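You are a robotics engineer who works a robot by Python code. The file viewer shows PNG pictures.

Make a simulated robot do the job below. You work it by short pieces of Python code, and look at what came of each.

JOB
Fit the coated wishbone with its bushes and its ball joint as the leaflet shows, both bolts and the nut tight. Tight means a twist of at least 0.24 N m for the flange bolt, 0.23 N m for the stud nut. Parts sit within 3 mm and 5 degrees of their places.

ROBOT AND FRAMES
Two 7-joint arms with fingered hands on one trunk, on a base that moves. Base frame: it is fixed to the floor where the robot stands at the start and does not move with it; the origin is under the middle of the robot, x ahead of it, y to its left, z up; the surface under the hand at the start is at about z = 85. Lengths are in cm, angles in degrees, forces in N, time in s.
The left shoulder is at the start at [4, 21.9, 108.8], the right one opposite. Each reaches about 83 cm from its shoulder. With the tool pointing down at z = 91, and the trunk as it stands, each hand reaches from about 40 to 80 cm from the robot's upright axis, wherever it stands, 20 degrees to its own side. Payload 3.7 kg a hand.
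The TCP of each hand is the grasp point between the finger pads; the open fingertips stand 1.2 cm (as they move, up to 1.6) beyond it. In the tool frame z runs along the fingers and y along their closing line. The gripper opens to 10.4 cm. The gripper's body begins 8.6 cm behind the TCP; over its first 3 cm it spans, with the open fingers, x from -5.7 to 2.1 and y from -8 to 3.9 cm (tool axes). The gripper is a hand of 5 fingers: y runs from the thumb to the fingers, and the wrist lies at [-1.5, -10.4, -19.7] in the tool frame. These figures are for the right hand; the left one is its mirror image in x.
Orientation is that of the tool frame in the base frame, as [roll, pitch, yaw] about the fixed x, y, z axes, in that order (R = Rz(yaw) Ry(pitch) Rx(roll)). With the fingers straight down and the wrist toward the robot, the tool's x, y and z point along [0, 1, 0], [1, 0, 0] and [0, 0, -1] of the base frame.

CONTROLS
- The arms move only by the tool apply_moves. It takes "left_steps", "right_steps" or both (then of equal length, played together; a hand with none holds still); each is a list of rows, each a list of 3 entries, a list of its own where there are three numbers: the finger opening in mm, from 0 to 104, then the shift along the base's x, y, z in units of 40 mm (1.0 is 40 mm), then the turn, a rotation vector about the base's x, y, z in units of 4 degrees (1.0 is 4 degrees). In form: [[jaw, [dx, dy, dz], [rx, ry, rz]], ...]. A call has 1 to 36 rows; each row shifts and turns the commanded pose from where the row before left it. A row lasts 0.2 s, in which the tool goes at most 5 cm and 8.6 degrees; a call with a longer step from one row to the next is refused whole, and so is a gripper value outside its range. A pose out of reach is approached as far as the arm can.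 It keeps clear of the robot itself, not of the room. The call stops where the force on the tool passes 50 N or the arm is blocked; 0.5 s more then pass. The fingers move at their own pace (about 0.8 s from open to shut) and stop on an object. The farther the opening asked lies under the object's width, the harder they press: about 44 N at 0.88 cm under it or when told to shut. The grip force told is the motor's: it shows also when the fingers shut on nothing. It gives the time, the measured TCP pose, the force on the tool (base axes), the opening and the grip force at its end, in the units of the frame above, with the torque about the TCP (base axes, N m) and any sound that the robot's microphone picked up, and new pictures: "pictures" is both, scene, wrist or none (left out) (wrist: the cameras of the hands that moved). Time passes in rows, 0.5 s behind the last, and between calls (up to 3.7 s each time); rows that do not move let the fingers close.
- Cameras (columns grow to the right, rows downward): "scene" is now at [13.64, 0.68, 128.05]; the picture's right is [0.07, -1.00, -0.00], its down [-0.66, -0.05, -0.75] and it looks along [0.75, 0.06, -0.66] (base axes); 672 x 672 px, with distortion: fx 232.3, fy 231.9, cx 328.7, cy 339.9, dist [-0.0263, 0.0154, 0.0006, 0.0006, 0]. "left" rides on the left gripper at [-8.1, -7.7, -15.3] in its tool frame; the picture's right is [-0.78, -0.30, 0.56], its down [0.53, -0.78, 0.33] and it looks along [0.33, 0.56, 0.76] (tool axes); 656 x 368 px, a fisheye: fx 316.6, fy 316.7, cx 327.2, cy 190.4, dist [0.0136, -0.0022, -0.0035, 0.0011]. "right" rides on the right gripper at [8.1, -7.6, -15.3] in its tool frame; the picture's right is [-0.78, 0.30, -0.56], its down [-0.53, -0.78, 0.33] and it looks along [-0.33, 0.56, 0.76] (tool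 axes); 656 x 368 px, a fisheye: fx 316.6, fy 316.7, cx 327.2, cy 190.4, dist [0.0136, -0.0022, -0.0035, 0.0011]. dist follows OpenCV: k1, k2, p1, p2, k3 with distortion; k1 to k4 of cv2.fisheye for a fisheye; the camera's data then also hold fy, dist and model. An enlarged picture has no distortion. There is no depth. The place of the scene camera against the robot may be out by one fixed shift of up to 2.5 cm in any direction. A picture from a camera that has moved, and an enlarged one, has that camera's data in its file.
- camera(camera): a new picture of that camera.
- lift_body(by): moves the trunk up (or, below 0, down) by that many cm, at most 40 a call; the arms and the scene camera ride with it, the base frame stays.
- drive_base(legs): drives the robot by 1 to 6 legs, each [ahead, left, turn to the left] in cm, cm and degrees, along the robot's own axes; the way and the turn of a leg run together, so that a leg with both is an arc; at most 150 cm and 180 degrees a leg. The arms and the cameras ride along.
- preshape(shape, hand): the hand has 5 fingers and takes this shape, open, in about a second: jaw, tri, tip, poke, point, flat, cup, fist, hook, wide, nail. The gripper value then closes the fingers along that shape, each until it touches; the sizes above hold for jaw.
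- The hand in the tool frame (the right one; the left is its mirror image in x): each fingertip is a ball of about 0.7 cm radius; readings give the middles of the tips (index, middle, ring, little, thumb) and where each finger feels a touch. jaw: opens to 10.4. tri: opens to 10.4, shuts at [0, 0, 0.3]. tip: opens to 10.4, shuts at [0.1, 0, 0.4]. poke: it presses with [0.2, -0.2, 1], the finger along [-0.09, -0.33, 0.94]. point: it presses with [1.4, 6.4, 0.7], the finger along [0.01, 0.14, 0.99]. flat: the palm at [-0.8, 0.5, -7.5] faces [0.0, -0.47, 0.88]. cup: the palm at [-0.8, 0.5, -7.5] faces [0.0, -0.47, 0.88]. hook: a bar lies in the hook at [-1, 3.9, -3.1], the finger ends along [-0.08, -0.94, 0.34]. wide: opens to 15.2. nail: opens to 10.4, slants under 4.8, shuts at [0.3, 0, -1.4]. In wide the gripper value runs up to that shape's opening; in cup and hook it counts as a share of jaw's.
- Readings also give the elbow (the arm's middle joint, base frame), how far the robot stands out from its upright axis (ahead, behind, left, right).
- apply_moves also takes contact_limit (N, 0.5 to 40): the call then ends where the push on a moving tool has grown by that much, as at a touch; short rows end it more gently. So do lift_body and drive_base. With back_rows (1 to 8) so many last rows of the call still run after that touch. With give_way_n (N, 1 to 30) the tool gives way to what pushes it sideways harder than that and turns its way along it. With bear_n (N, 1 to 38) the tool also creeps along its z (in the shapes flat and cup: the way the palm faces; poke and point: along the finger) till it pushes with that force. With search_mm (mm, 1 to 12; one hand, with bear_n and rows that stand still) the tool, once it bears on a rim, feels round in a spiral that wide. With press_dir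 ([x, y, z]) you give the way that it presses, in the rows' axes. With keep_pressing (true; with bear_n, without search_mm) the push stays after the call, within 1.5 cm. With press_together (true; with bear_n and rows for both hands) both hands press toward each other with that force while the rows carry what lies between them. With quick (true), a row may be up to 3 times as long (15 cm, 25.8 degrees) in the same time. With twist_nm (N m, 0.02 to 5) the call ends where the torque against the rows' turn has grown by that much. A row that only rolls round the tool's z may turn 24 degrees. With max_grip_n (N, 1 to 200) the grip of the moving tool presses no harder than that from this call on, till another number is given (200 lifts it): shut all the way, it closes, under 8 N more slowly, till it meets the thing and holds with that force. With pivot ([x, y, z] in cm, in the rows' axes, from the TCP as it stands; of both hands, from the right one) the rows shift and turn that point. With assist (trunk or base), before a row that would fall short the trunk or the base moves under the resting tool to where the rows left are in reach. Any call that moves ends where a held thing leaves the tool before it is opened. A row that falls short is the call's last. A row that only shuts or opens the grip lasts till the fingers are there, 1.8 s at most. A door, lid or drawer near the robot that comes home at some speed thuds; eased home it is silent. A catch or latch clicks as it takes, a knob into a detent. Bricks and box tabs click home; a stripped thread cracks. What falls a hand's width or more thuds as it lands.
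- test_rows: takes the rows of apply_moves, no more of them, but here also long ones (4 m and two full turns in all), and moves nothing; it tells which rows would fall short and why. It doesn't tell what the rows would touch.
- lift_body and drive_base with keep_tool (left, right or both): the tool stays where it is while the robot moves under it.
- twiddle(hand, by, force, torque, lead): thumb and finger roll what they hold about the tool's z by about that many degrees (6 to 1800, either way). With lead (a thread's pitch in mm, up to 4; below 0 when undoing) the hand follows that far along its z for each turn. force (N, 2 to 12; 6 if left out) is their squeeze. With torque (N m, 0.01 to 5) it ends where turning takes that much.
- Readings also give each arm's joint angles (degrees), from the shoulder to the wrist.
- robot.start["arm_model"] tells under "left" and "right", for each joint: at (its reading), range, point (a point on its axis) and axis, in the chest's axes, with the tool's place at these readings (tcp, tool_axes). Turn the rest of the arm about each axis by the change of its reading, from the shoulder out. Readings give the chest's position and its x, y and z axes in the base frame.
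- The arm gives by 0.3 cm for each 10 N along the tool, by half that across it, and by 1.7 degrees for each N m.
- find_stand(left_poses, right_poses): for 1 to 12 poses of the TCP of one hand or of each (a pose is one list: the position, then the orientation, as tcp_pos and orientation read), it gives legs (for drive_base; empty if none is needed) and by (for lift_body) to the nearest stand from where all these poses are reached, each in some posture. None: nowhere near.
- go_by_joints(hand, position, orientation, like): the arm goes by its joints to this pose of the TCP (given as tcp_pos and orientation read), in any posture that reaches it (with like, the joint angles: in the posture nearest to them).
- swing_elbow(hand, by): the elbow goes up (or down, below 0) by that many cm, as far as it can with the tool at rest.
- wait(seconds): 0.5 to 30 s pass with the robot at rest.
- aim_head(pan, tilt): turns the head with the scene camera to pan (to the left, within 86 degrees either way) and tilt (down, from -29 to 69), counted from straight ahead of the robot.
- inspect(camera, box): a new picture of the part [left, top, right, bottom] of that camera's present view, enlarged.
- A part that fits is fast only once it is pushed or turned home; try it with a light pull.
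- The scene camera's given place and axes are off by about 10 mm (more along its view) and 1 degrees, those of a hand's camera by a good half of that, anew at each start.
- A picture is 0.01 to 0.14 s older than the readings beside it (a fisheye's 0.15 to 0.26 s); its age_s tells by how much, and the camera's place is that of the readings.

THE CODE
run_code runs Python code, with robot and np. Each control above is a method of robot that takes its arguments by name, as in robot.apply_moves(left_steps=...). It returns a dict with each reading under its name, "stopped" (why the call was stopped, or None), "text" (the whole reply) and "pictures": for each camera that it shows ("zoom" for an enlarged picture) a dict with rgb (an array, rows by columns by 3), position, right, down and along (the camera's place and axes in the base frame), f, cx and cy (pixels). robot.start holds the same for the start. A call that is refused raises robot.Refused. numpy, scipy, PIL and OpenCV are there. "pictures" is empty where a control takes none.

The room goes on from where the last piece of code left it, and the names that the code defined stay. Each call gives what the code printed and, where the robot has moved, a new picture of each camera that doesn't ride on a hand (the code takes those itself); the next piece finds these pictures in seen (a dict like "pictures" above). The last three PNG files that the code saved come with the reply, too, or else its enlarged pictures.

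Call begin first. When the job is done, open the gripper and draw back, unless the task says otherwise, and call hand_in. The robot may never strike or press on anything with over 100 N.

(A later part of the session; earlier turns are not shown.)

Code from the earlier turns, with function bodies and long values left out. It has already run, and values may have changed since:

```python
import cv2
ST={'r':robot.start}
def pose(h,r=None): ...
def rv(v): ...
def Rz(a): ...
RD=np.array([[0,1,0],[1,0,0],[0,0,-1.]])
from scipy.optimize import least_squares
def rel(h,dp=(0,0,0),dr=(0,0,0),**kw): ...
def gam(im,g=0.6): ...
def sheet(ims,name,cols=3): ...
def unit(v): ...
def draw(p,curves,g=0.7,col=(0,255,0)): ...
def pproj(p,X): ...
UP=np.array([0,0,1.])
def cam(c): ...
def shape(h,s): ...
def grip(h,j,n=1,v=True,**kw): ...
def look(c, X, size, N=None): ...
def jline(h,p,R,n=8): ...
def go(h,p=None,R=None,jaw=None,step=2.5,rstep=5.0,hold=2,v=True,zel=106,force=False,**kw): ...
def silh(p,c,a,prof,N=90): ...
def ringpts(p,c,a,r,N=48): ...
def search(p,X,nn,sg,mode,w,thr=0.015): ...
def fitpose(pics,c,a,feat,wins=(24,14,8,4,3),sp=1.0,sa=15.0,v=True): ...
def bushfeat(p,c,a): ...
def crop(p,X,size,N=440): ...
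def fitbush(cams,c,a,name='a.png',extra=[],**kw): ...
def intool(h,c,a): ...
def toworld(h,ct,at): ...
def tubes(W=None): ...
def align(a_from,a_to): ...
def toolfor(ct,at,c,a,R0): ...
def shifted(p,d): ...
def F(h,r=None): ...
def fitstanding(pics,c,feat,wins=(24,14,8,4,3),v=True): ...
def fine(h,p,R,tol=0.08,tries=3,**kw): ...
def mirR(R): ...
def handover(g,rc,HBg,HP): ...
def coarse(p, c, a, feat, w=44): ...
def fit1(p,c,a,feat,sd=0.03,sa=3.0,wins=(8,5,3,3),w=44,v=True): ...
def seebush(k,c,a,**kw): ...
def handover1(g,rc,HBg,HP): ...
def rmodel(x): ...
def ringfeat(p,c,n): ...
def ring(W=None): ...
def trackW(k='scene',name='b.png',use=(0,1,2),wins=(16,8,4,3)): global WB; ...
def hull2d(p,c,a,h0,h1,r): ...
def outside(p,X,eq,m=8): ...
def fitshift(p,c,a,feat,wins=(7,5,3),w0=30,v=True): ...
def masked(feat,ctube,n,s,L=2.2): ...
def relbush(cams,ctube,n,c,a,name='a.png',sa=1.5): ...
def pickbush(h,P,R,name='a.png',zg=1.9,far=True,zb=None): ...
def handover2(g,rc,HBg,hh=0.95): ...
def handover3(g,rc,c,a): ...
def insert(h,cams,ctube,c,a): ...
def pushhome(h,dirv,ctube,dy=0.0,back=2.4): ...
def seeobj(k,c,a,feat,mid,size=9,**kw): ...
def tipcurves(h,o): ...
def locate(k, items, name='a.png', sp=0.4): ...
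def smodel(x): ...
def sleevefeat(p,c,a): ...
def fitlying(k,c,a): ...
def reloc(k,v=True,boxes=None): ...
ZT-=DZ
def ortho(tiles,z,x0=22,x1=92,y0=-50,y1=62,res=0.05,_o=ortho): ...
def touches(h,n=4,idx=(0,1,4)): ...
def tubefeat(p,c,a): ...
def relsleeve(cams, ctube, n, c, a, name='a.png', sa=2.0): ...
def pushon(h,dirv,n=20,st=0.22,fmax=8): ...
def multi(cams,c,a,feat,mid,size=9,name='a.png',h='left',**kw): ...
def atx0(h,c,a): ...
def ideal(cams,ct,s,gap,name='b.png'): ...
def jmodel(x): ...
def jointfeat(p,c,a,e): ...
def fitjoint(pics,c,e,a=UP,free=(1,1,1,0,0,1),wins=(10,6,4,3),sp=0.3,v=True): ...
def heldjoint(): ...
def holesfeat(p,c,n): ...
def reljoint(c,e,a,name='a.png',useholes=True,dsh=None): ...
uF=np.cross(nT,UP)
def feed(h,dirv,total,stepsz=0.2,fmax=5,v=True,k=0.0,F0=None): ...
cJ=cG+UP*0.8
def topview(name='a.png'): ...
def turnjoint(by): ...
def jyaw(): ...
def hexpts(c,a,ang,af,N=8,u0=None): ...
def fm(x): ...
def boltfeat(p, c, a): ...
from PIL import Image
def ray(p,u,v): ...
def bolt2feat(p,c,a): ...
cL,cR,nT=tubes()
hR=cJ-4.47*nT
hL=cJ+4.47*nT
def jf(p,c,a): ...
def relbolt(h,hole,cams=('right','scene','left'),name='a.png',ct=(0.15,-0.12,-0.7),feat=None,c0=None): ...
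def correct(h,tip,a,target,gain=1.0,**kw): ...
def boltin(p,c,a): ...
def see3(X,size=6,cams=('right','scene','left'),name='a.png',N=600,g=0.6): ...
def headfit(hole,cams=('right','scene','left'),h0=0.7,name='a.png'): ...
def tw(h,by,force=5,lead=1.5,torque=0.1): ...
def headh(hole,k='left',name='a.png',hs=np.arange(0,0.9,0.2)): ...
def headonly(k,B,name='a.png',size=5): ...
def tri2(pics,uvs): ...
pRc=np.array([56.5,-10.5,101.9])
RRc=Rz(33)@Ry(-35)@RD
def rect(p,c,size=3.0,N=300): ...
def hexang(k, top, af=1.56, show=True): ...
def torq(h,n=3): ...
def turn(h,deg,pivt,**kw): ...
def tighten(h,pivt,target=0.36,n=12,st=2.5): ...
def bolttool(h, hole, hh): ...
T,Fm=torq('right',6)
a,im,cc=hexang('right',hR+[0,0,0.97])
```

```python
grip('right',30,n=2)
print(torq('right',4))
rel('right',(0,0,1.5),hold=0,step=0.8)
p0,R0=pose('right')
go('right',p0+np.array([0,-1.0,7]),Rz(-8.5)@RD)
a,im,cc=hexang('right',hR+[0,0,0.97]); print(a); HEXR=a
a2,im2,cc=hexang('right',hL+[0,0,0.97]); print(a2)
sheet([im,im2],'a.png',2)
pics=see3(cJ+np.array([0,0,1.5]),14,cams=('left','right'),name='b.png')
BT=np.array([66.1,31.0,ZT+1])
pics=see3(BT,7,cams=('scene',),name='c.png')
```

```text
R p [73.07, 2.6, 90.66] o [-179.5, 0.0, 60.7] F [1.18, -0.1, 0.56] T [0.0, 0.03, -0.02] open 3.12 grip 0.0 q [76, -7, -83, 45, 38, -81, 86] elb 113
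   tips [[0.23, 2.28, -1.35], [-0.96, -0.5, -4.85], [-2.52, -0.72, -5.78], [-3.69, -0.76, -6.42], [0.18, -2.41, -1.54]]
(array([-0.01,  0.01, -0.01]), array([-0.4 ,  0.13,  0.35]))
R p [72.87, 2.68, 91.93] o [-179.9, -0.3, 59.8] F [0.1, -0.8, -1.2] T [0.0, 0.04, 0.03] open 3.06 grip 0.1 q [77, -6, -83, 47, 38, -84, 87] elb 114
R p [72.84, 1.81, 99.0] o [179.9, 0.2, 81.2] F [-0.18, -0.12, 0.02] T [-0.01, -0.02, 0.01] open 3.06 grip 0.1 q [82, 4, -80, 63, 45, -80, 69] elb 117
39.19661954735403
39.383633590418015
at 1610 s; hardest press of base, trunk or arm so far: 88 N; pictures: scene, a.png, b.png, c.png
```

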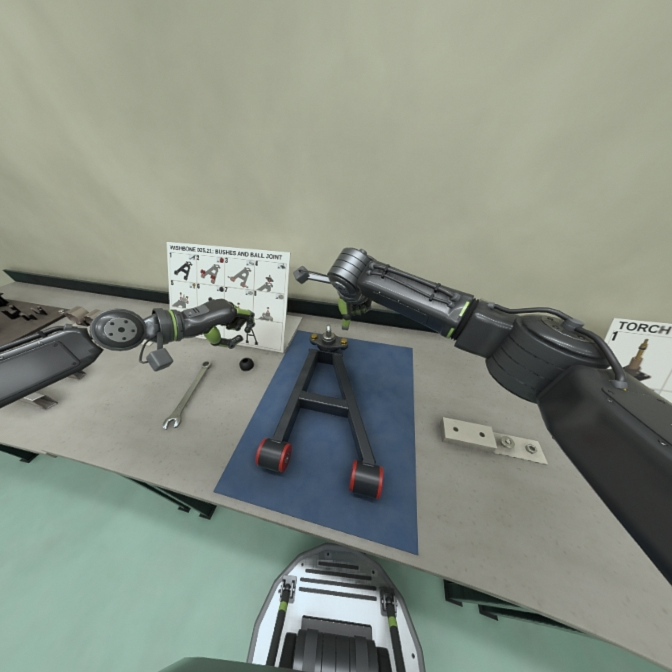

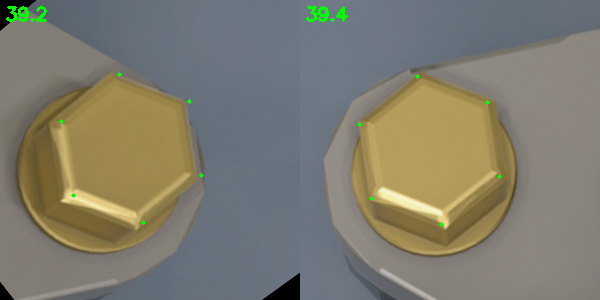

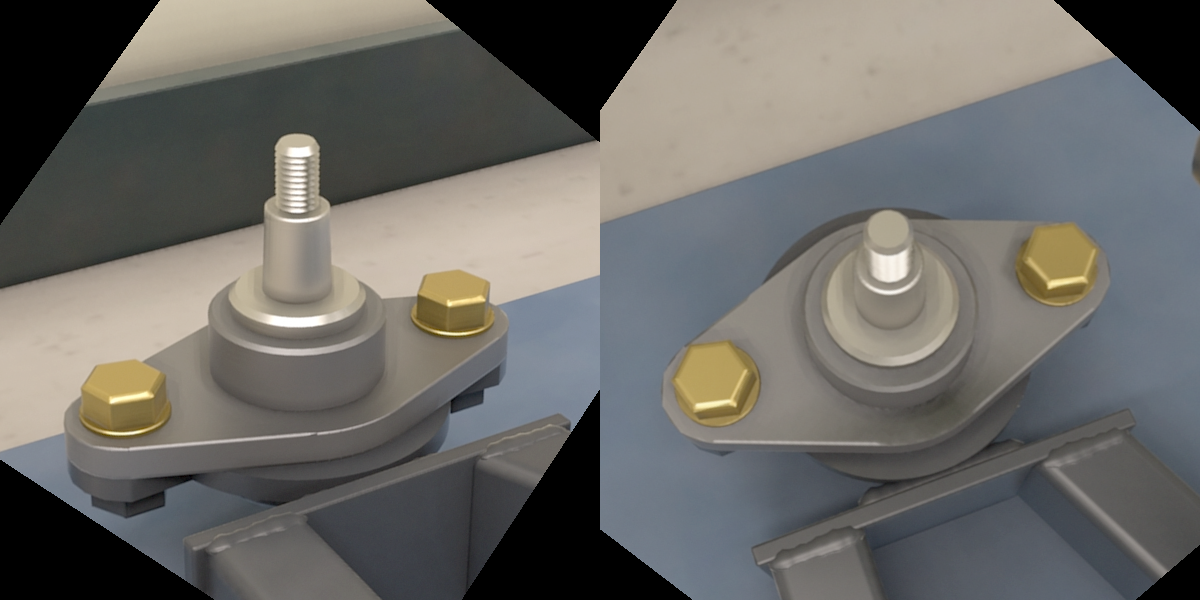

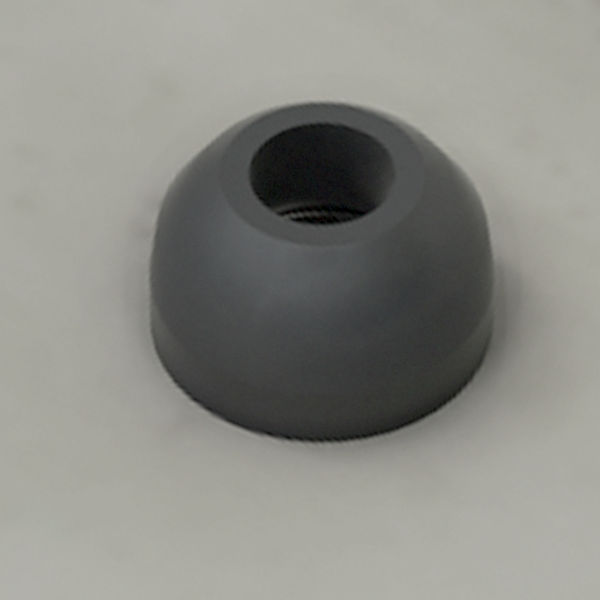

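```python
go('right',pRc,RRc,jaw=10)
RT=Rz(-12)@RD
print(jline('left',np.array([62,30,98]),RT,n=4))
go('left',np.array([62,30,98]),RT,force=True)
shape('left','tri'); grip('left',56,n=2)
xx,o0=reloc('left')
pb=[shifted(crop(look('left',BT-xx[:3],9),BT-xx[:3],7,600),xx[:3]),crop(look('scene',BT,9),BT,7,600)]
sheet([gam(p['rgb'],0.6) for p in pb],'a.png',2)
```

```text
R p [56.44, -10.67, 101.92] o [144.9, 0.1, 123.1] F [-0.2, 0.13, -0.11] T [-0.02, -0.02, 0.0] open 1.01 grip 0.1 q [66, 64, -83, 132, 7, -37, 72] elb 115
[[ 59.45  71.79 -63.41 107.49  84.92 -30.9   -3.38   0.02   0.17 115.53]
 [ 61.84  69.82 -63.84 107.84  73.07 -40.93  12.49   0.01   0.08 115.48]
 [ 64.53  66.86 -64.83 106.59  67.03 -51.78  22.3    0.     0.04 115.35]
 [ 67.3   63.19 -66.36 103.73  63.86 -62.3   28.99   0.     0.03 115.25]]
L p [61.98, 30.12, 98.01] o [-179.8, 0.1, 78.0] F [-0.13, 0.04, -0.02] T [0.01, -0.05, 0.0] open 0.97 grip 0.0 q [69, 64, -69, 104, 65, -61, 29] elb 116
L p [61.98, 30.13, 98.02] o [-179.9, 0.1, 77.9] F [0.1, 0.13, 0.21] T [-0.02, -0.03, 0.0] open 5.46 grip 0.0 q [69, 64, -69, 104, 65, -61, 29] elb 116
   tips [[-0.85, 3.51, 0.37], [0.77, 3.55, 0.49], [2.44, -0.71, -5.44], [3.6, -0.75, -6.11], [0.02, -3.62, 0.28]]
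  reloc left n 261 shift [-0.05  0.05  0.02] rot [-0.11  0.03  0.05] sd [0.01 0.   0.   0.01 0.01 0.  ] spread [18.15 26.18]
at 1620 s; hardest press of base, trunk or arm so far: 88 N; pictures: scene, a.png
```

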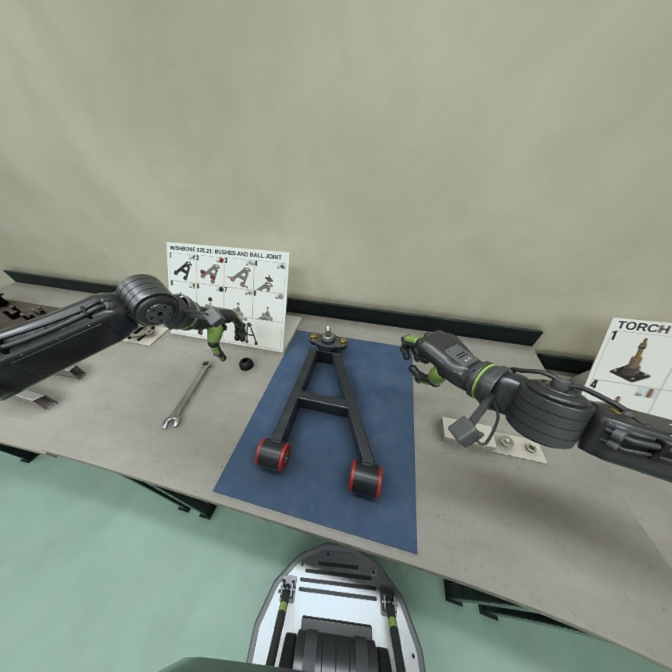

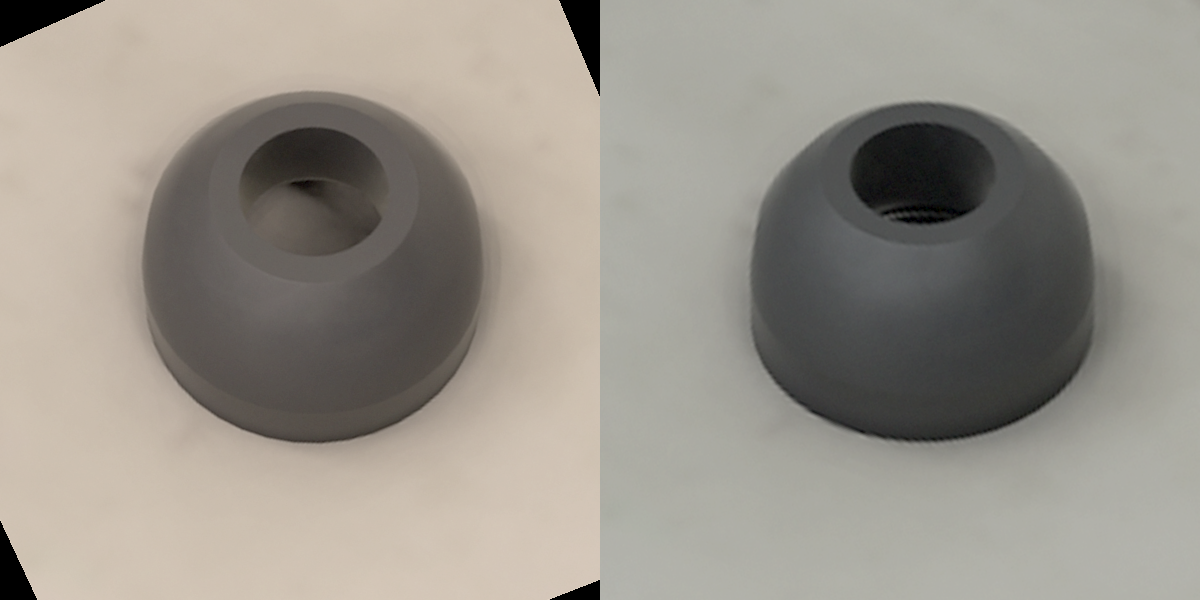

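```python
BOOT=[(0,1.99),(0.6,1.99),(1.2,1.92),(1.8,1.68),(2.38,1.2)]
def bootfeat(p,c,a):
    X,nn=silh(p,c,a,BOOT,64); out=[(X,nn,1,'g')]
    out.append(ringpts(p,c+a*2.38,a,0.84,28)+(1,'g'))
    return out
c0=np.array([66.0,30.8,ZT])
c,a=fitpose(pb,c0,UP,bootfeat,sa=0.3)
CB=c
sheet([draw(p,[f[0] for f in bootfeat(p,c,a)],g=0.6) for p in pb],'a.png',2)
full=cam('left'); 
Lf=np.array([79,36,93.]); z=look('left',Lf,34,full); Image.fromarray(gam(crop(z,Lf,30,900)['rgb'],0.9)).save('b.png')
```

```text
  fit n 441 med px 0.98 c [66.73 31.08 85.85] a [-0.491, -0.248, 0.835]
at 1620 s; hardest press of base, trunk or arm so far: 88 N; pictures: a.png, b.png
```

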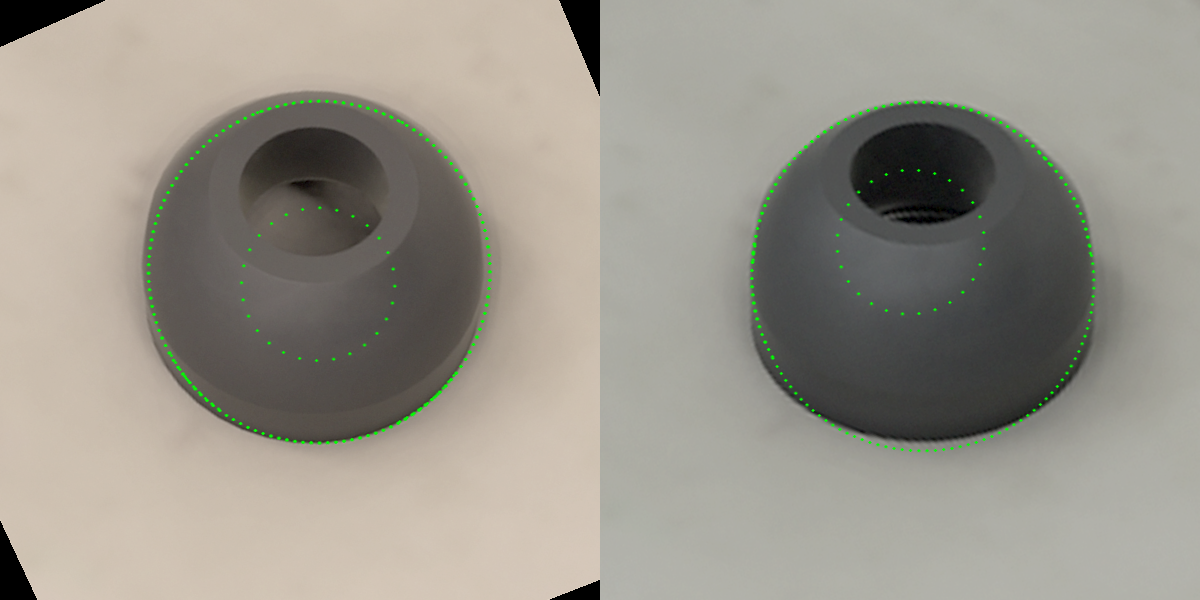

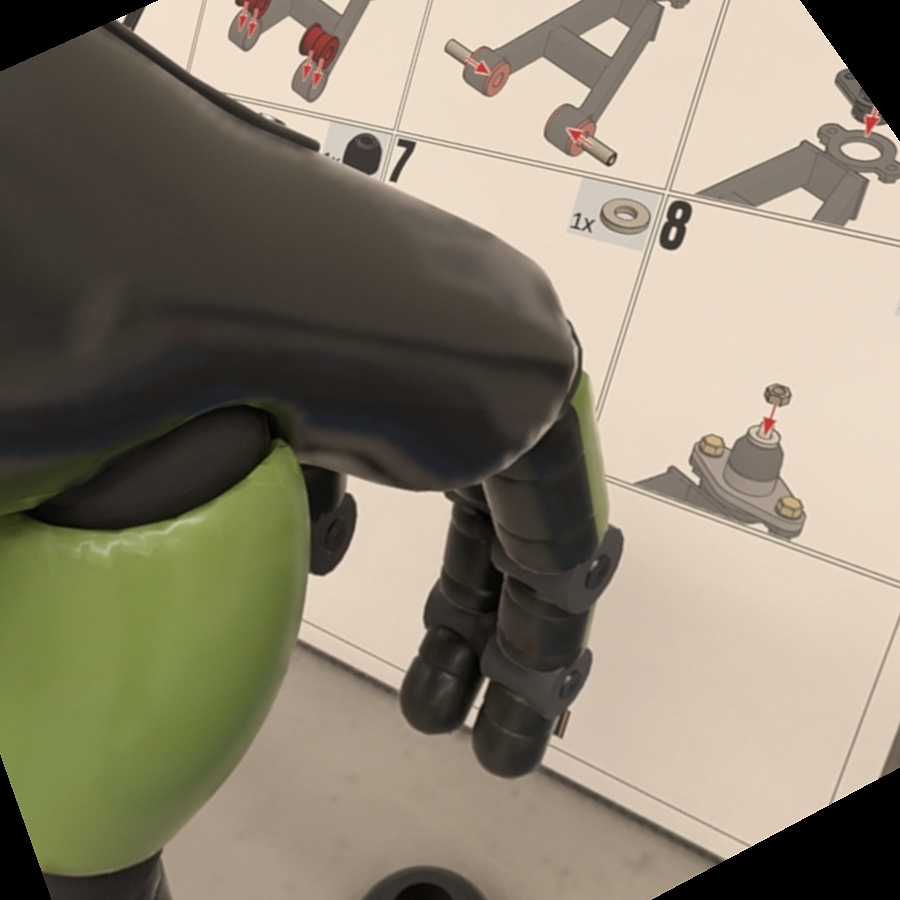

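```python
def onplane(p,c,feat,w0=50):
    q=fitshift(p,c,UP,feat,w0=w0,v=False); X=c-(q['position']-p['position']); o=p['position']
    X=o+(X-o)*(c[2]-o[2])/(X[2]-o[2]); return X
ims=[]
for p in pb:
    X=onplane(p,c0,bootfeat); X=onplane(p,X,bootfeat,w0=8); print(X); ims.append(draw(p,[f[0] for f in bootfeat(p,X,UP)],g=0.6))
    if p is pb[0]: CB=X
sheet(ims,'a.png',2)
```

```text
[66.81 31.17 85.15]
[66.81 31.19 85.15]
at 1620 s; hardest press of base, trunk or arm so far: 88 N; pictures: a.png
```

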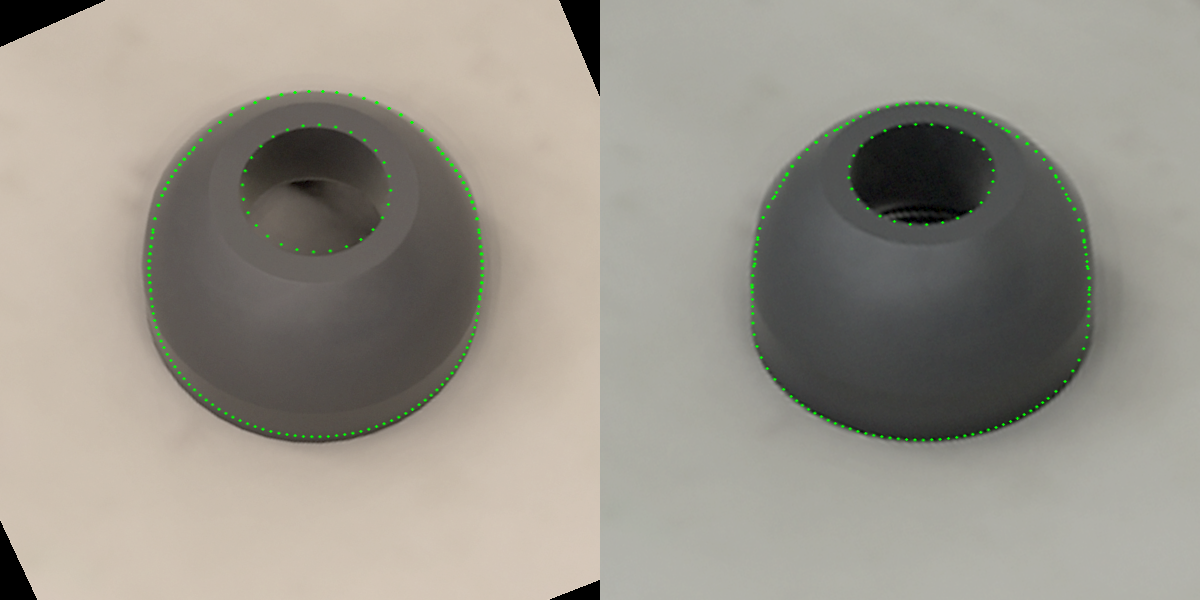

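```python
BOOT=[(0,2.03),(0.6,2.03),(1.2,1.97),(1.8,1.73),(2.36,1.2)]
go('left',CB+np.array([0,0,6]),RT)
go('left',CB+np.array([0,0,3.6]),RT,step=1.0)
xx,o0=reloc('left'); p0,R0=pose('left')
q=crop(look('left',CB+[0,0,1],9),CB+[0,0,1],7,600); X=onplane(q,CB-xx[:3],bootfeat); print('in tool',R0.T@(X-p0),'true',X+xx[:3])
e=R0.T@(X-p0)
go('left',p0+R0@np.array([e[0]+0.08,e[1]-0.08,0])+np.array([0,0,(ZT-xx[2]+1.9)-p0[2]]),RT,step=0.7)
feed('left',-UP,0.9,stepsz=0.15,fmax=1.5)
pics=see3(CB+[0,0,1],10,cams=('left','scene'))
```

```text
L p [66.97, 30.86, 91.36] o [-180.0, -0.4, 78.0] F [0.34, 0.01, 0.11] T [-0.01, 0.04, -0.02] open 5.46 grip 0.1 q [64, 56, -70, 88, 62, -53, 23] elb 113
L p [66.62, 31.51, 88.82] o [179.9, 0.2, 77.9] F [-0.15, 0.44, 0.0] T [-0.03, -0.04, -0.03] open 5.46 grip 0.1 q [64, 56, -74, 87, 62, -48, 23] elb 113
  reloc left n 103 shift [-0.11  0.03  0.15] rot [-0.17  0.14 -0.03] sd [0.01 0.01 0.01 0.01 0.03 0.01] spread [15.02 18.1 ]
in tool [-0.26  0.33  3.82] true [66.78 31.2  85.15]
L p [66.85, 31.02, 86.66] o [179.9, 0.2, 77.9] F [0.34, -0.61, -0.36] T [0.0, -0.01, 0.03] open 5.46 grip 0.0 q [62, 55, -74, 85, 61, -46, 23] elb 112
 0.07:-0.0(-0.1,-0.1) 0.22:0.1(-0.2,0.1) 0.37:-0.1(0.0,-0.1) 0.49:-2.6(0.3,0.5)
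at 1629 s; hardest press of base, trunk or arm so far: 88 N; pictures: scene, a.png
```

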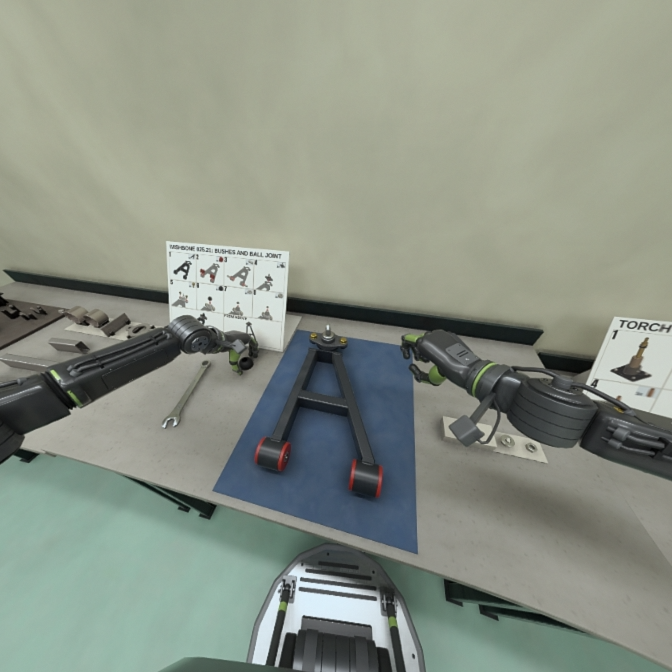

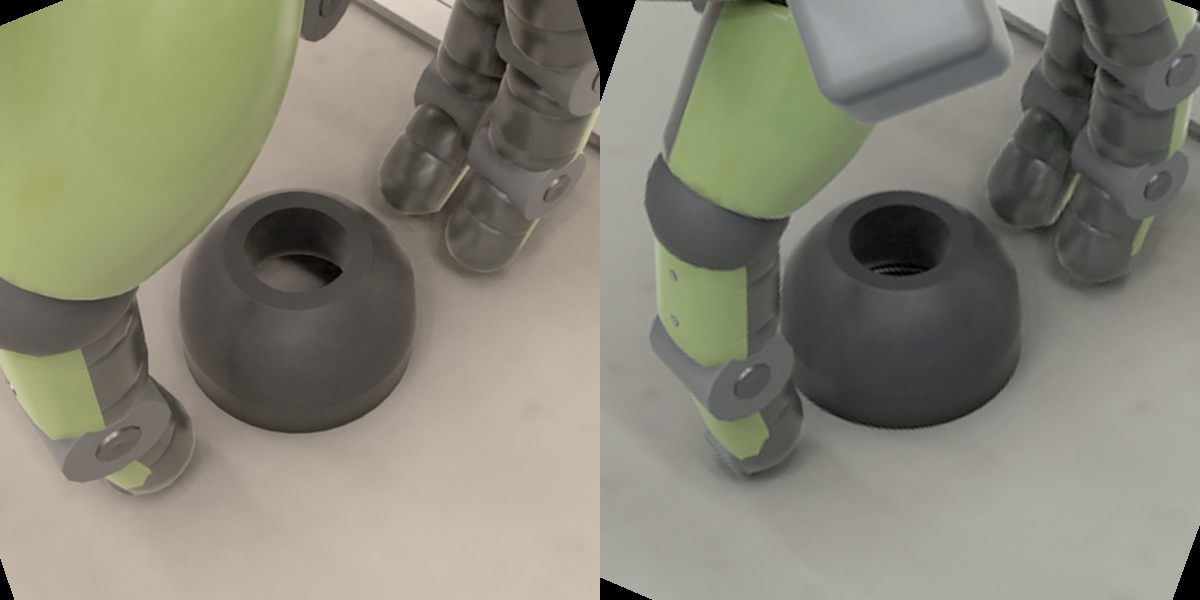

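```python
rel('left',(0,0,0.08),hold=0)
grip('left',25,max_grip_n=6)
touches('left',n=3)
rel('left',(0,0,0.8),hold=1,step=0.4)
touches('left',n=4)
pics=see3(CB+[0,0,1.5],9,cams=('left','scene'))
```

```text
L p [66.9, 30.93, 86.17] o [-180.0, 0.2, 77.9] F [-0.1, -0.3, 2.1] T [0.01, 0.07, 0.04] open 5.77 grip 0.0 q [61, 54, -74, 85, 60, -46, 23] elb 111
   left_touch : [None, None, None, None, [-0.48, -4.02, 1.27]]
L p [66.81, 31.03, 86.21] o [-180.0, 0.2, 77.9] F [0.44, -0.11, 1.57] T [0.02, 0.06, -0.01] open 3.54 grip 4.0 q [61, 54, -74, 85, 60, -46, 23] elb 111
   left_touch : [[-0.74, 1.72, 0.33], [0.86, 1.93, 0.54], None, None, [0.02, -2.38, 0.59]]
   tips [[-0.9, 2.35, 0.47], [0.86, 2.37, 0.45], [2.59, -0.7, -5.63], [3.62, -0.81, -6.27], [-0.06, -2.73, 0.36]]
  touch [[-0.91, 1.99, 0.68], [0.73, 1.91, 0.44], [0.14, -2.1, 0.4]] tips [[-0.9, 2.35, 0.47], [0.79, 2.34, 0.38], [0.02, -2.53, 0.23]] open 3.4 grip 5.1 F [0.47 0.14 0.94] 
L p [66.86, 30.98, 86.85] o [179.9, 0.2, 77.9] F [-0.2, -0.1, 0.7] T [-0.01, 0.01, -0.02] open 3.39 grip 4.8 q [62, 55, -74, 85, 61, -46, 23] elb 111
   left_touch : [[-0.68, 1.75, 0.4], [0.71, 1.91, 0.4], None, None, [0.21, -2.04, 0.49]]
  touch [[-0.73, 1.69, 0.39], [0.69, 1.93, 0.38], [0.18, -2.08, 0.38]] tips [[-0.9, 2.35, 0.47], [0.79, 2.34, 0.38], [0.02, -2.53, 0.23]] open 3.39 grip 4.3 F [-0.06  0.13 -0.37]
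at 1634 s; hardest press of base, trunk or arm so far: 88 N; pictures: scene, a.png
```

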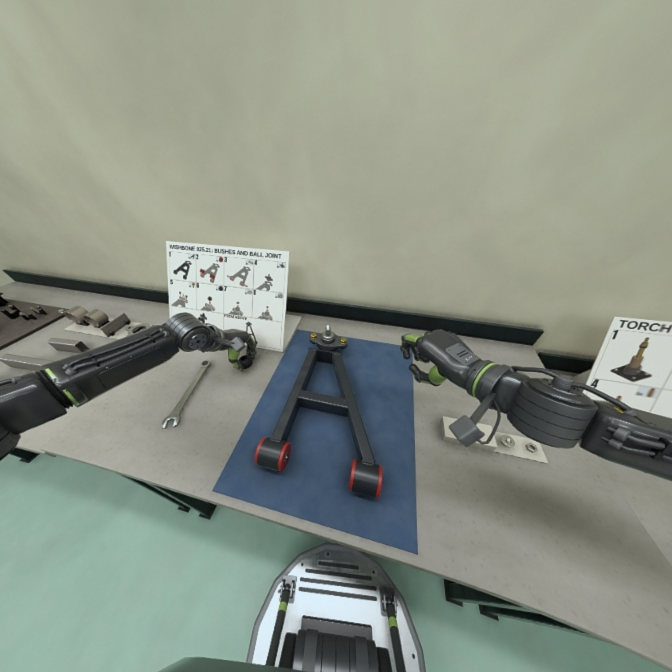

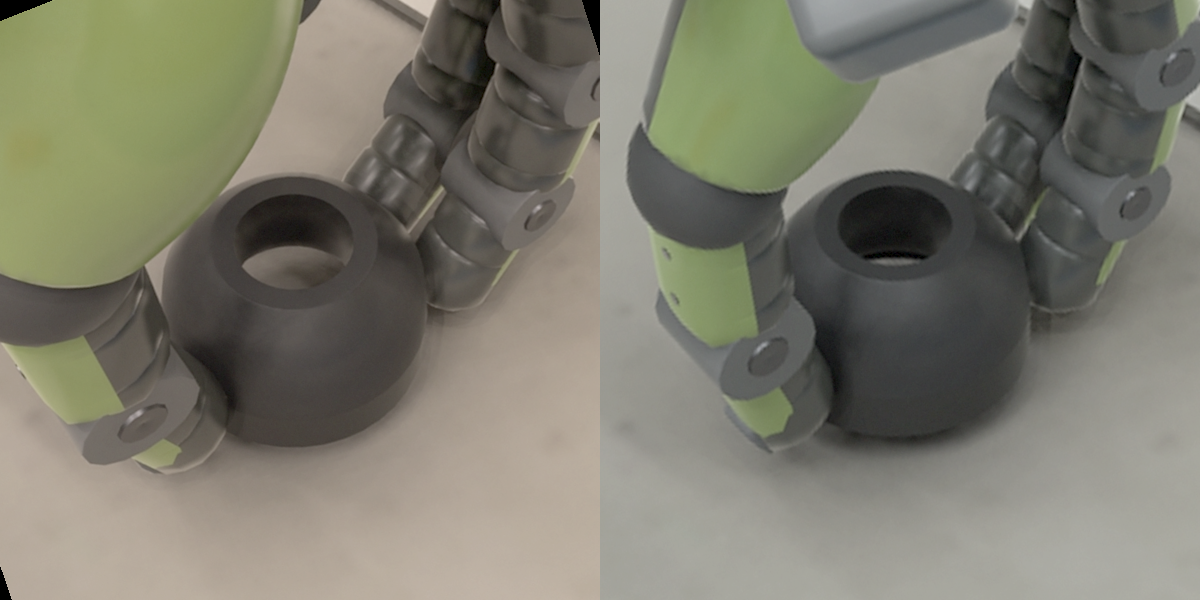

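```python
rel('left',(0,0,1.5),hold=1,step=0.6)
t1=touches('left',n=5)
go('left',np.array([66,21,92.5]),RT,step=1.3,hold=0)
go('left',np.array([67,10,99.3]),RT,step=1.3)
t2=touches('left',n=2)
go('left',cJ+np.array([0,0,7.6]),RT,step=1.0)
t3=touches('left',n=1)
pics=see3(cJ+[0,0,5],13)
```

```text
L p [66.74, 31.21, 88.4] o [179.9, 0.2, 77.9] F [0.2, -0.1, 0.2] T [-0.01, -0.04, -0.02] open 3.39 grip 5.0 q [63, 56, -73, 87, 62, -48, 23] elb 112
   left_touch : [[-0.65, 1.71, 0.41], [0.66, 1.85, 0.39], None, None, [0.24, -2.12, 0.38]]
  touch [[-0.73, 1.72, 0.4], [0.7, 1.91, 0.38], [0.2, -2.1, 0.42]] tips [[-0.9, 2.35, 0.47], [0.79, 2.34, 0.38], [0.02, -2.53, 0.23]] open 3.39 grip 4.8 F [-0.41  0.43 -0.22] 
L p [66.22, 20.98, 92.54] o [-179.8, -0.4, 77.9] F [0.4, 0.1, -1.1] T [-0.01, -0.04, 0.02] open 3.39 grip 5.2 q [68, 47, -73, 96, 52, -61, 39] elb 112
   left_touch : [[-0.58, 1.78, 0.39], [0.73, 1.91, 0.46], None, None, [0.13, -2.18, 0.41]]
L p [67.16, 10.0, 99.43] o [-179.8, 0.1, 77.9] F [0.18, 0.31, 0.05] T [0.01, -0.02, 0.01] open 3.39 grip 5.1 q [76, 32, -73, 93, 51, -74, 48] elb 114
   left_touch : [[-0.73, 1.65, 0.38], [0.65, 1.91, 0.39], None, None, [0.2, -2.06, 0.44]]
  touch [[-0.66, 1.72, 0.43], [0.67, 1.89, 0.39], [0.22, -2.08, 0.4]] tips [[-0.9, 2.35, 0.47], [0.79, 2.34, 0.38], [0.02, -2.53, 0.23]] open 3.39 grip 4.9 F [-0.08 -0.11  0.07] 
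L p [73.46, 6.92, 99.03] o [179.8, -0.1, 78.4] F [0.41, 0.19, -0.32] T [-0.02, -0.02, 0.02] open 3.39 grip 5.1 q [77, 20, -72, 73, 51, -69, 40] elb 115
   left_touch : [[-0.65, 1.69, 0.36], [0.71, 1.95, 0.36], None, None, [0.18, -2.11, 0.41]]
  touch [[-0.61, 1.72, 0.31], [0.68, 1.89, 0.46], [0.15, -2.08, 0.41]] tips [[-0.9, 2.35, 0.47], [0.79, 2.34, 0.38], [0.02, -2.53, 0.23]] open 3.39 grip 4.7 F [-0.12  0.1  -0.36]
at 1647 s; hardest press of base, trunk or arm so far: 88 N; pictures: scene, a.png
```

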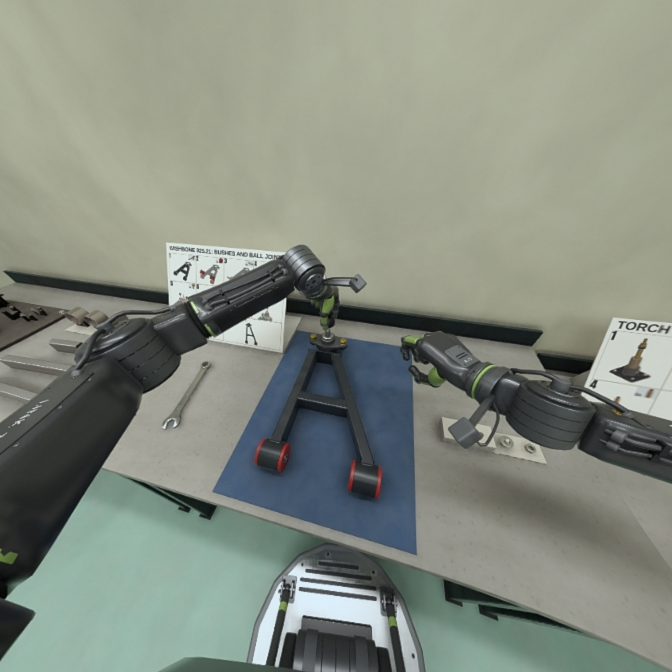

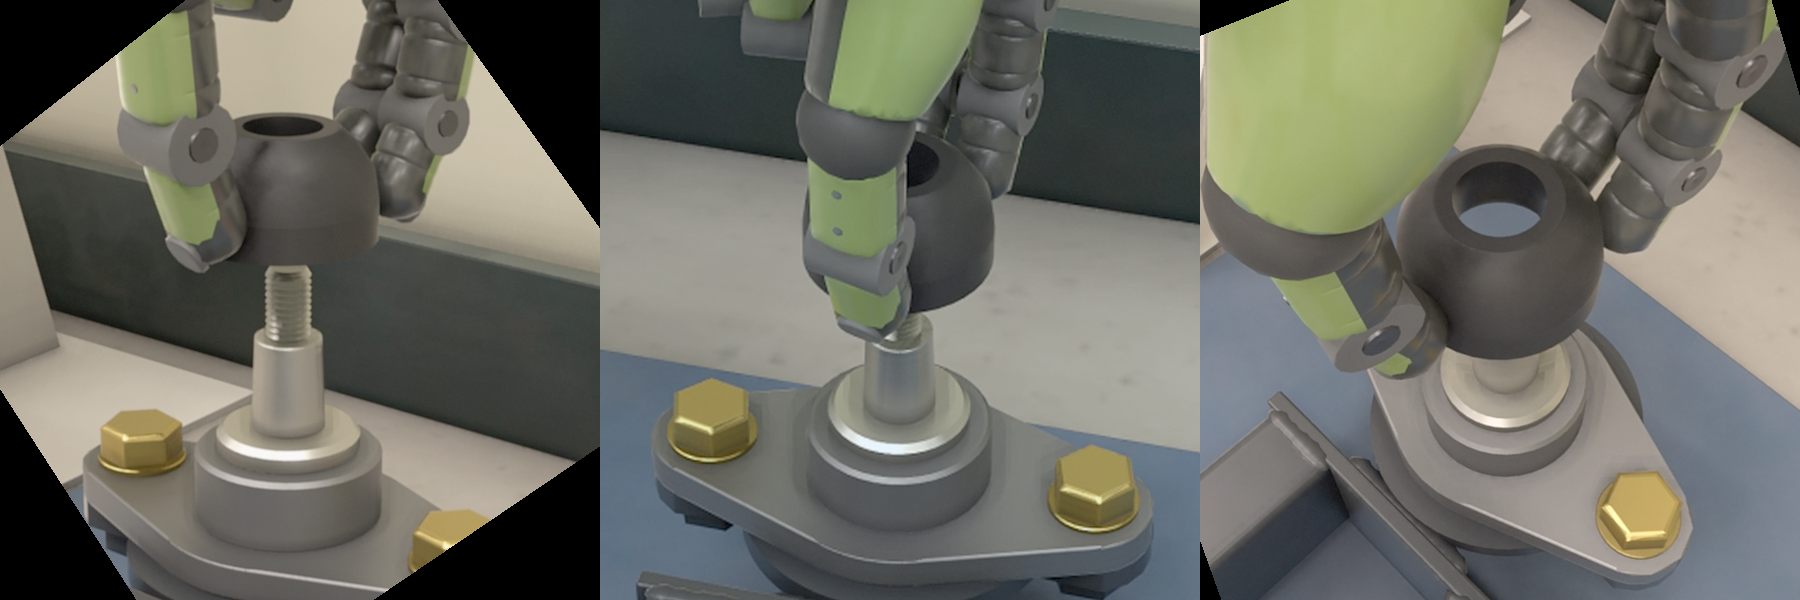

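```python
def nearc(p,cc,a,r,span=120,N=72):
    X,nn=ringpts(p,cc,a,r,N); v=unit(p['position']-cc); w=unit(v-a*(v@a)); k=(X-cc)@w/r>np.cos(np.radians(span/2)); return X[k],nn[k]
def jf2(p,c,a):
    out=list(jointfeat(p,c,a,nT)[2:(5 if ST.get('cap',True) else 3)])
    for s in (1,-1):
        X,nn=nearc(p,c+s*nT*4.47+a*0.04,a,1.04,170); out.append((X,nn,1,'b'))
    return out
def hidden(p,X,h,rad=0.95):
    # points behind the thumb or fingers of hand h, roughly
    p0,R0=pose(h); tips=np.array(ST['r'][h+'_fingertips']); o=p['position']; k=np.zeros(len(X),bool)
    t=tips[4]; pts=[t+np.array([0,-0.35,-1])*s for s in np.arange(0,5,0.5)]
    for q in pts:
        Q=p0+R0@q; V=X-o; L=np.linalg.norm(V,axis=1); V=V/L[:,None]; tt=V@(Q-o); dist=np.linalg.norm((Q-o)-V*tt[:,None],axis=1); k|=(dist<rad)&(tt<L+0.3)
    return k
def bootf(p,c,a):
    out=[]
    X,nn=nearc(p,c,a,2.03,190); k=~hidden(p,X,'left',1.15); out.append((X[k],nn[k],1,'g'))
    X,nn=ringpts(p,c+a*2.36,a,0.84,36); k=~hidden(p,X,'left',1.4); out.append((X[k],nn[k],1,'g'))
    return out
def relany(h,feat,ct,seat,cams=('right','scene','left'),name='a.png',size=13,midz=4,sa=3,wins=(16,10,6,4,3)):
    p0,R0=pose(h); mid=cJ+np.array([0,0,midz]); ps=[]
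    for k in cams:
        q=crop(look(k,mid,size+2),mid,size,760); ps.append(fitshift(q,cJ,UP,jf2,w0=24,v=False))
    c=p0+R0@np.array(ct); a=UP.copy()
    for w in wins:
        T=[]
        for p in ps:
            for X,nn,sg,mode in feat(p,c,a):
                if len(X)==0: continue
                q,ok=search(p,X,nn,sg,mode,w,thr=0.008)
                if ok.any(): T.append((p,X[ok]-c,q[ok],nn[ok]))
        def f(x):
            R=rv(np.array([x[3],x[4],0])); r_=np.concatenate([((pproj(p,c+x[:3]+X@R.T)-q)*nn).sum(1) for p,X,q,nn in T]); s_=max(0.8,w/6)
            return np.r_[np.sign(r_)*np.sqrt(np.log1p((r_/s_)**2)),np.degrees((R@a)[:2])/sa]
        s=least_squares(f,np.zeros(5)); c=c+s.x[:3]; a=rv(np.array([s.x[3],s.x[4],0]))@a
    e=c-cJ; print('  n',len(s.fun),'off fwd %.2f left %.2f above seat %.2f tilt fwd %.1f left %.1f'%(e@uF,e@nT,e[2]-seat,np.degrees(a@uF),np.degrees(a@nT)),'in tool',R0.T@(c-p0))
    if name: sheet([cv2.resize(draw(q,[f_[0] for f_ in feat(q,c,a)+jf2(q,cJ,UP) if len(f_[0])],g=0.6),(600,600),interpolation=cv2.INTER_AREA) for q in ps],name,3)
    return c,a
cB,aB=relany('left',bootf,(0,-0.05,1.2),1.5,midz=4.5,size=14)
```

```text
n 119 off fwd -0.30 left -0.04 above seat 5.08 tilt fwd 0.6 left -0.4 in tool [ 0.25 -0.22  1.19]
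at 1647 s; hardest press of base, trunk or arm so far: 88 N; pictures: a.png
```

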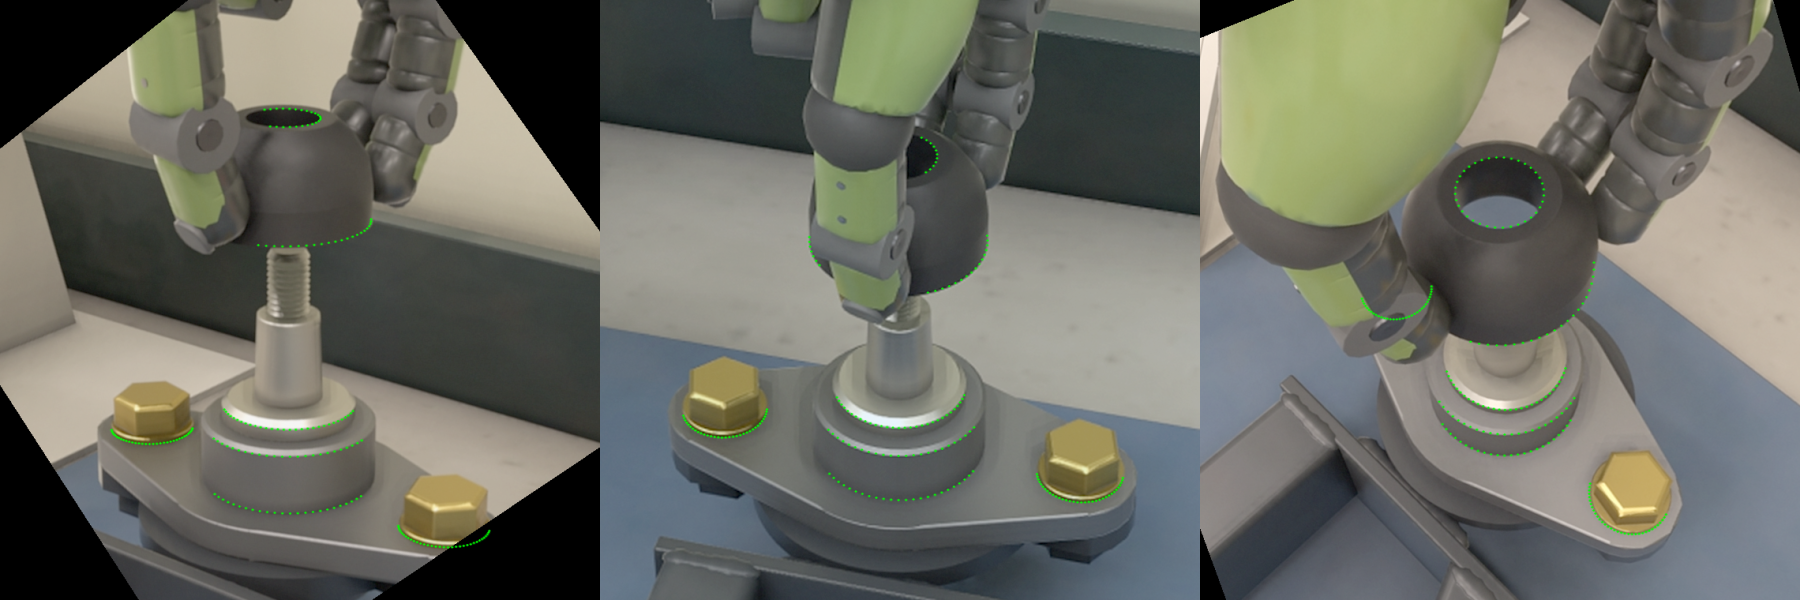

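```python
def stage(h,feat,c,seat,above,tol=0.1,tries=3,**kw):
    for it in range(tries):
        e=c-cJ; d=np.array([-e[0],-e[1],seat+above-e[2]])
        if it>0:
            if np.hypot(d[0],d[1])<tol: break
            d[2]=0; d*=0.85
        p0,R0=pose(h); ct=R0.T@(c-p0)
        r=rel(h,d,hold=2,step=0.5,v=False); print('   F',F(h))
        c,a=relany(h,feat,ct,seat,**kw)
    return c,a
cB,aB=stage('left',bootf,cB,1.5,3.4,tol=0.15,midz=4,name=None)
cB,aB=stage('left',bootf,cB,1.5,1.9,tol=0.08,midz=3.5,size=12)
```

```text
F [-0.08 -0.23 -0.34]
  n 114 off fwd -0.06 left 0.06 above seat 3.27 tilt fwd 0.5 left -0.2 in tool [ 0.1  -0.06  1.33]
   F [ 0.29  0.43 -0.06]
  n 127 off fwd -0.02 left 0.20 above seat 1.97 tilt fwd 0.6 left -0.5 in tool [ 0.27 -0.11  1.1 ]
   F [-0.45 -0.09 -0.19]
  n 125 off fwd -0.03 left -0.04 above seat 1.94 tilt fwd -0.6 left -0.7 in tool [ 0.29 -0.12  1.17]
at 1651 s; hardest press of base, trunk or arm so far: 88 N; pictures: scene, a.png
```

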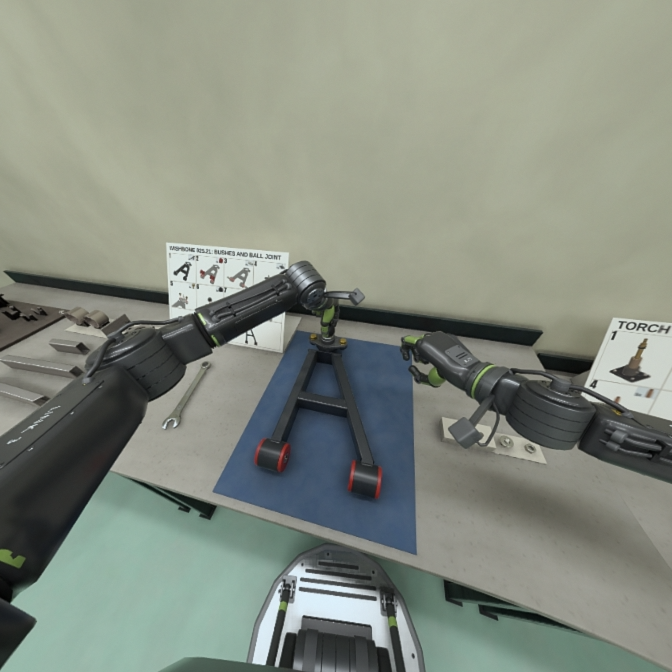

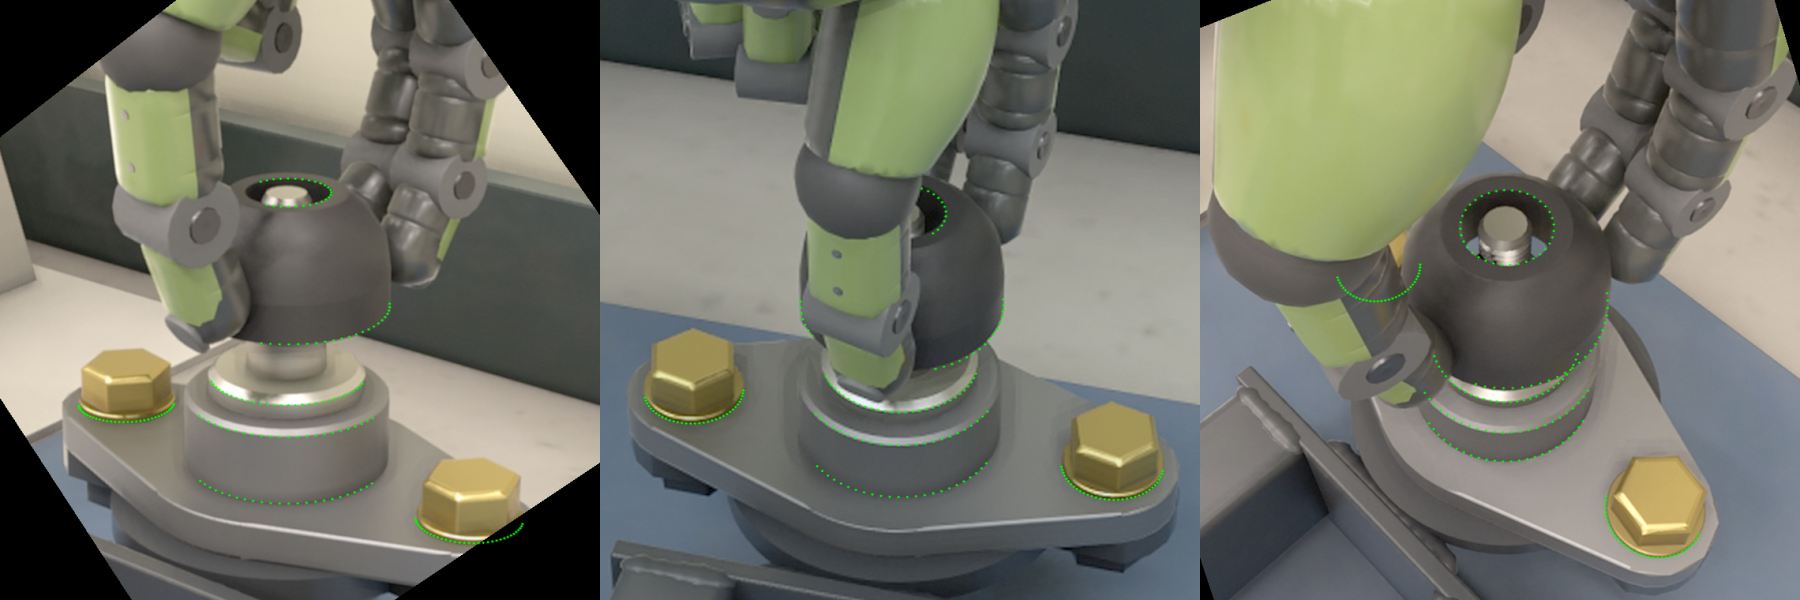

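```python
feed('left',-UP,2.2,stepsz=0.2,fmax=3.0)
print(ST['r'].get('heard'))
touches('left',n=1)
ST['cap']=False
p0,R0=pose('left')
cB,aB=relany('left',bootf,(0.25,-0.12,1.15),1.5,midz=2.8,size=12)
```

```text
 0.16:-0.1(0.4,0.1) 0.48:0.2(-0.1,0.2) 0.69:0.2(-0.0,-0.1) 0.88:0.3(-0.1,0.4) 0.97:0.4(0.1,0.4) 1.33:-0.1(0.0,-0.2) 1.39:-0.4(0.0,-0.0) 1.68:0.2(0.2,0.0) 1.77:-0.7(0.3,0.3) 2.03:-1.5(0.2,-0.2) 2.08:-3.6(-0.0,-0.3)snap
snap
  touch [[-0.71, 1.67, 0.35], [0.8, 1.89, 0.32], [0.19, -2.06, 0.32]] tips [[-0.9, 2.35, 0.47], [0.92, 2.42, 0.29], [-0.04, -2.53, 0.32]] open 3.53 grip 6.5 F [-0.08 -0.32  3.75] 
  n 122 off fwd -0.04 left 0.01 above seat 0.18 tilt fwd -0.8 left -0.9 in tool [ 0.31 -0.15  0.85]
at 1663 s; hardest press of base, trunk or arm so far: 88 N; pictures: scene, a.png
```

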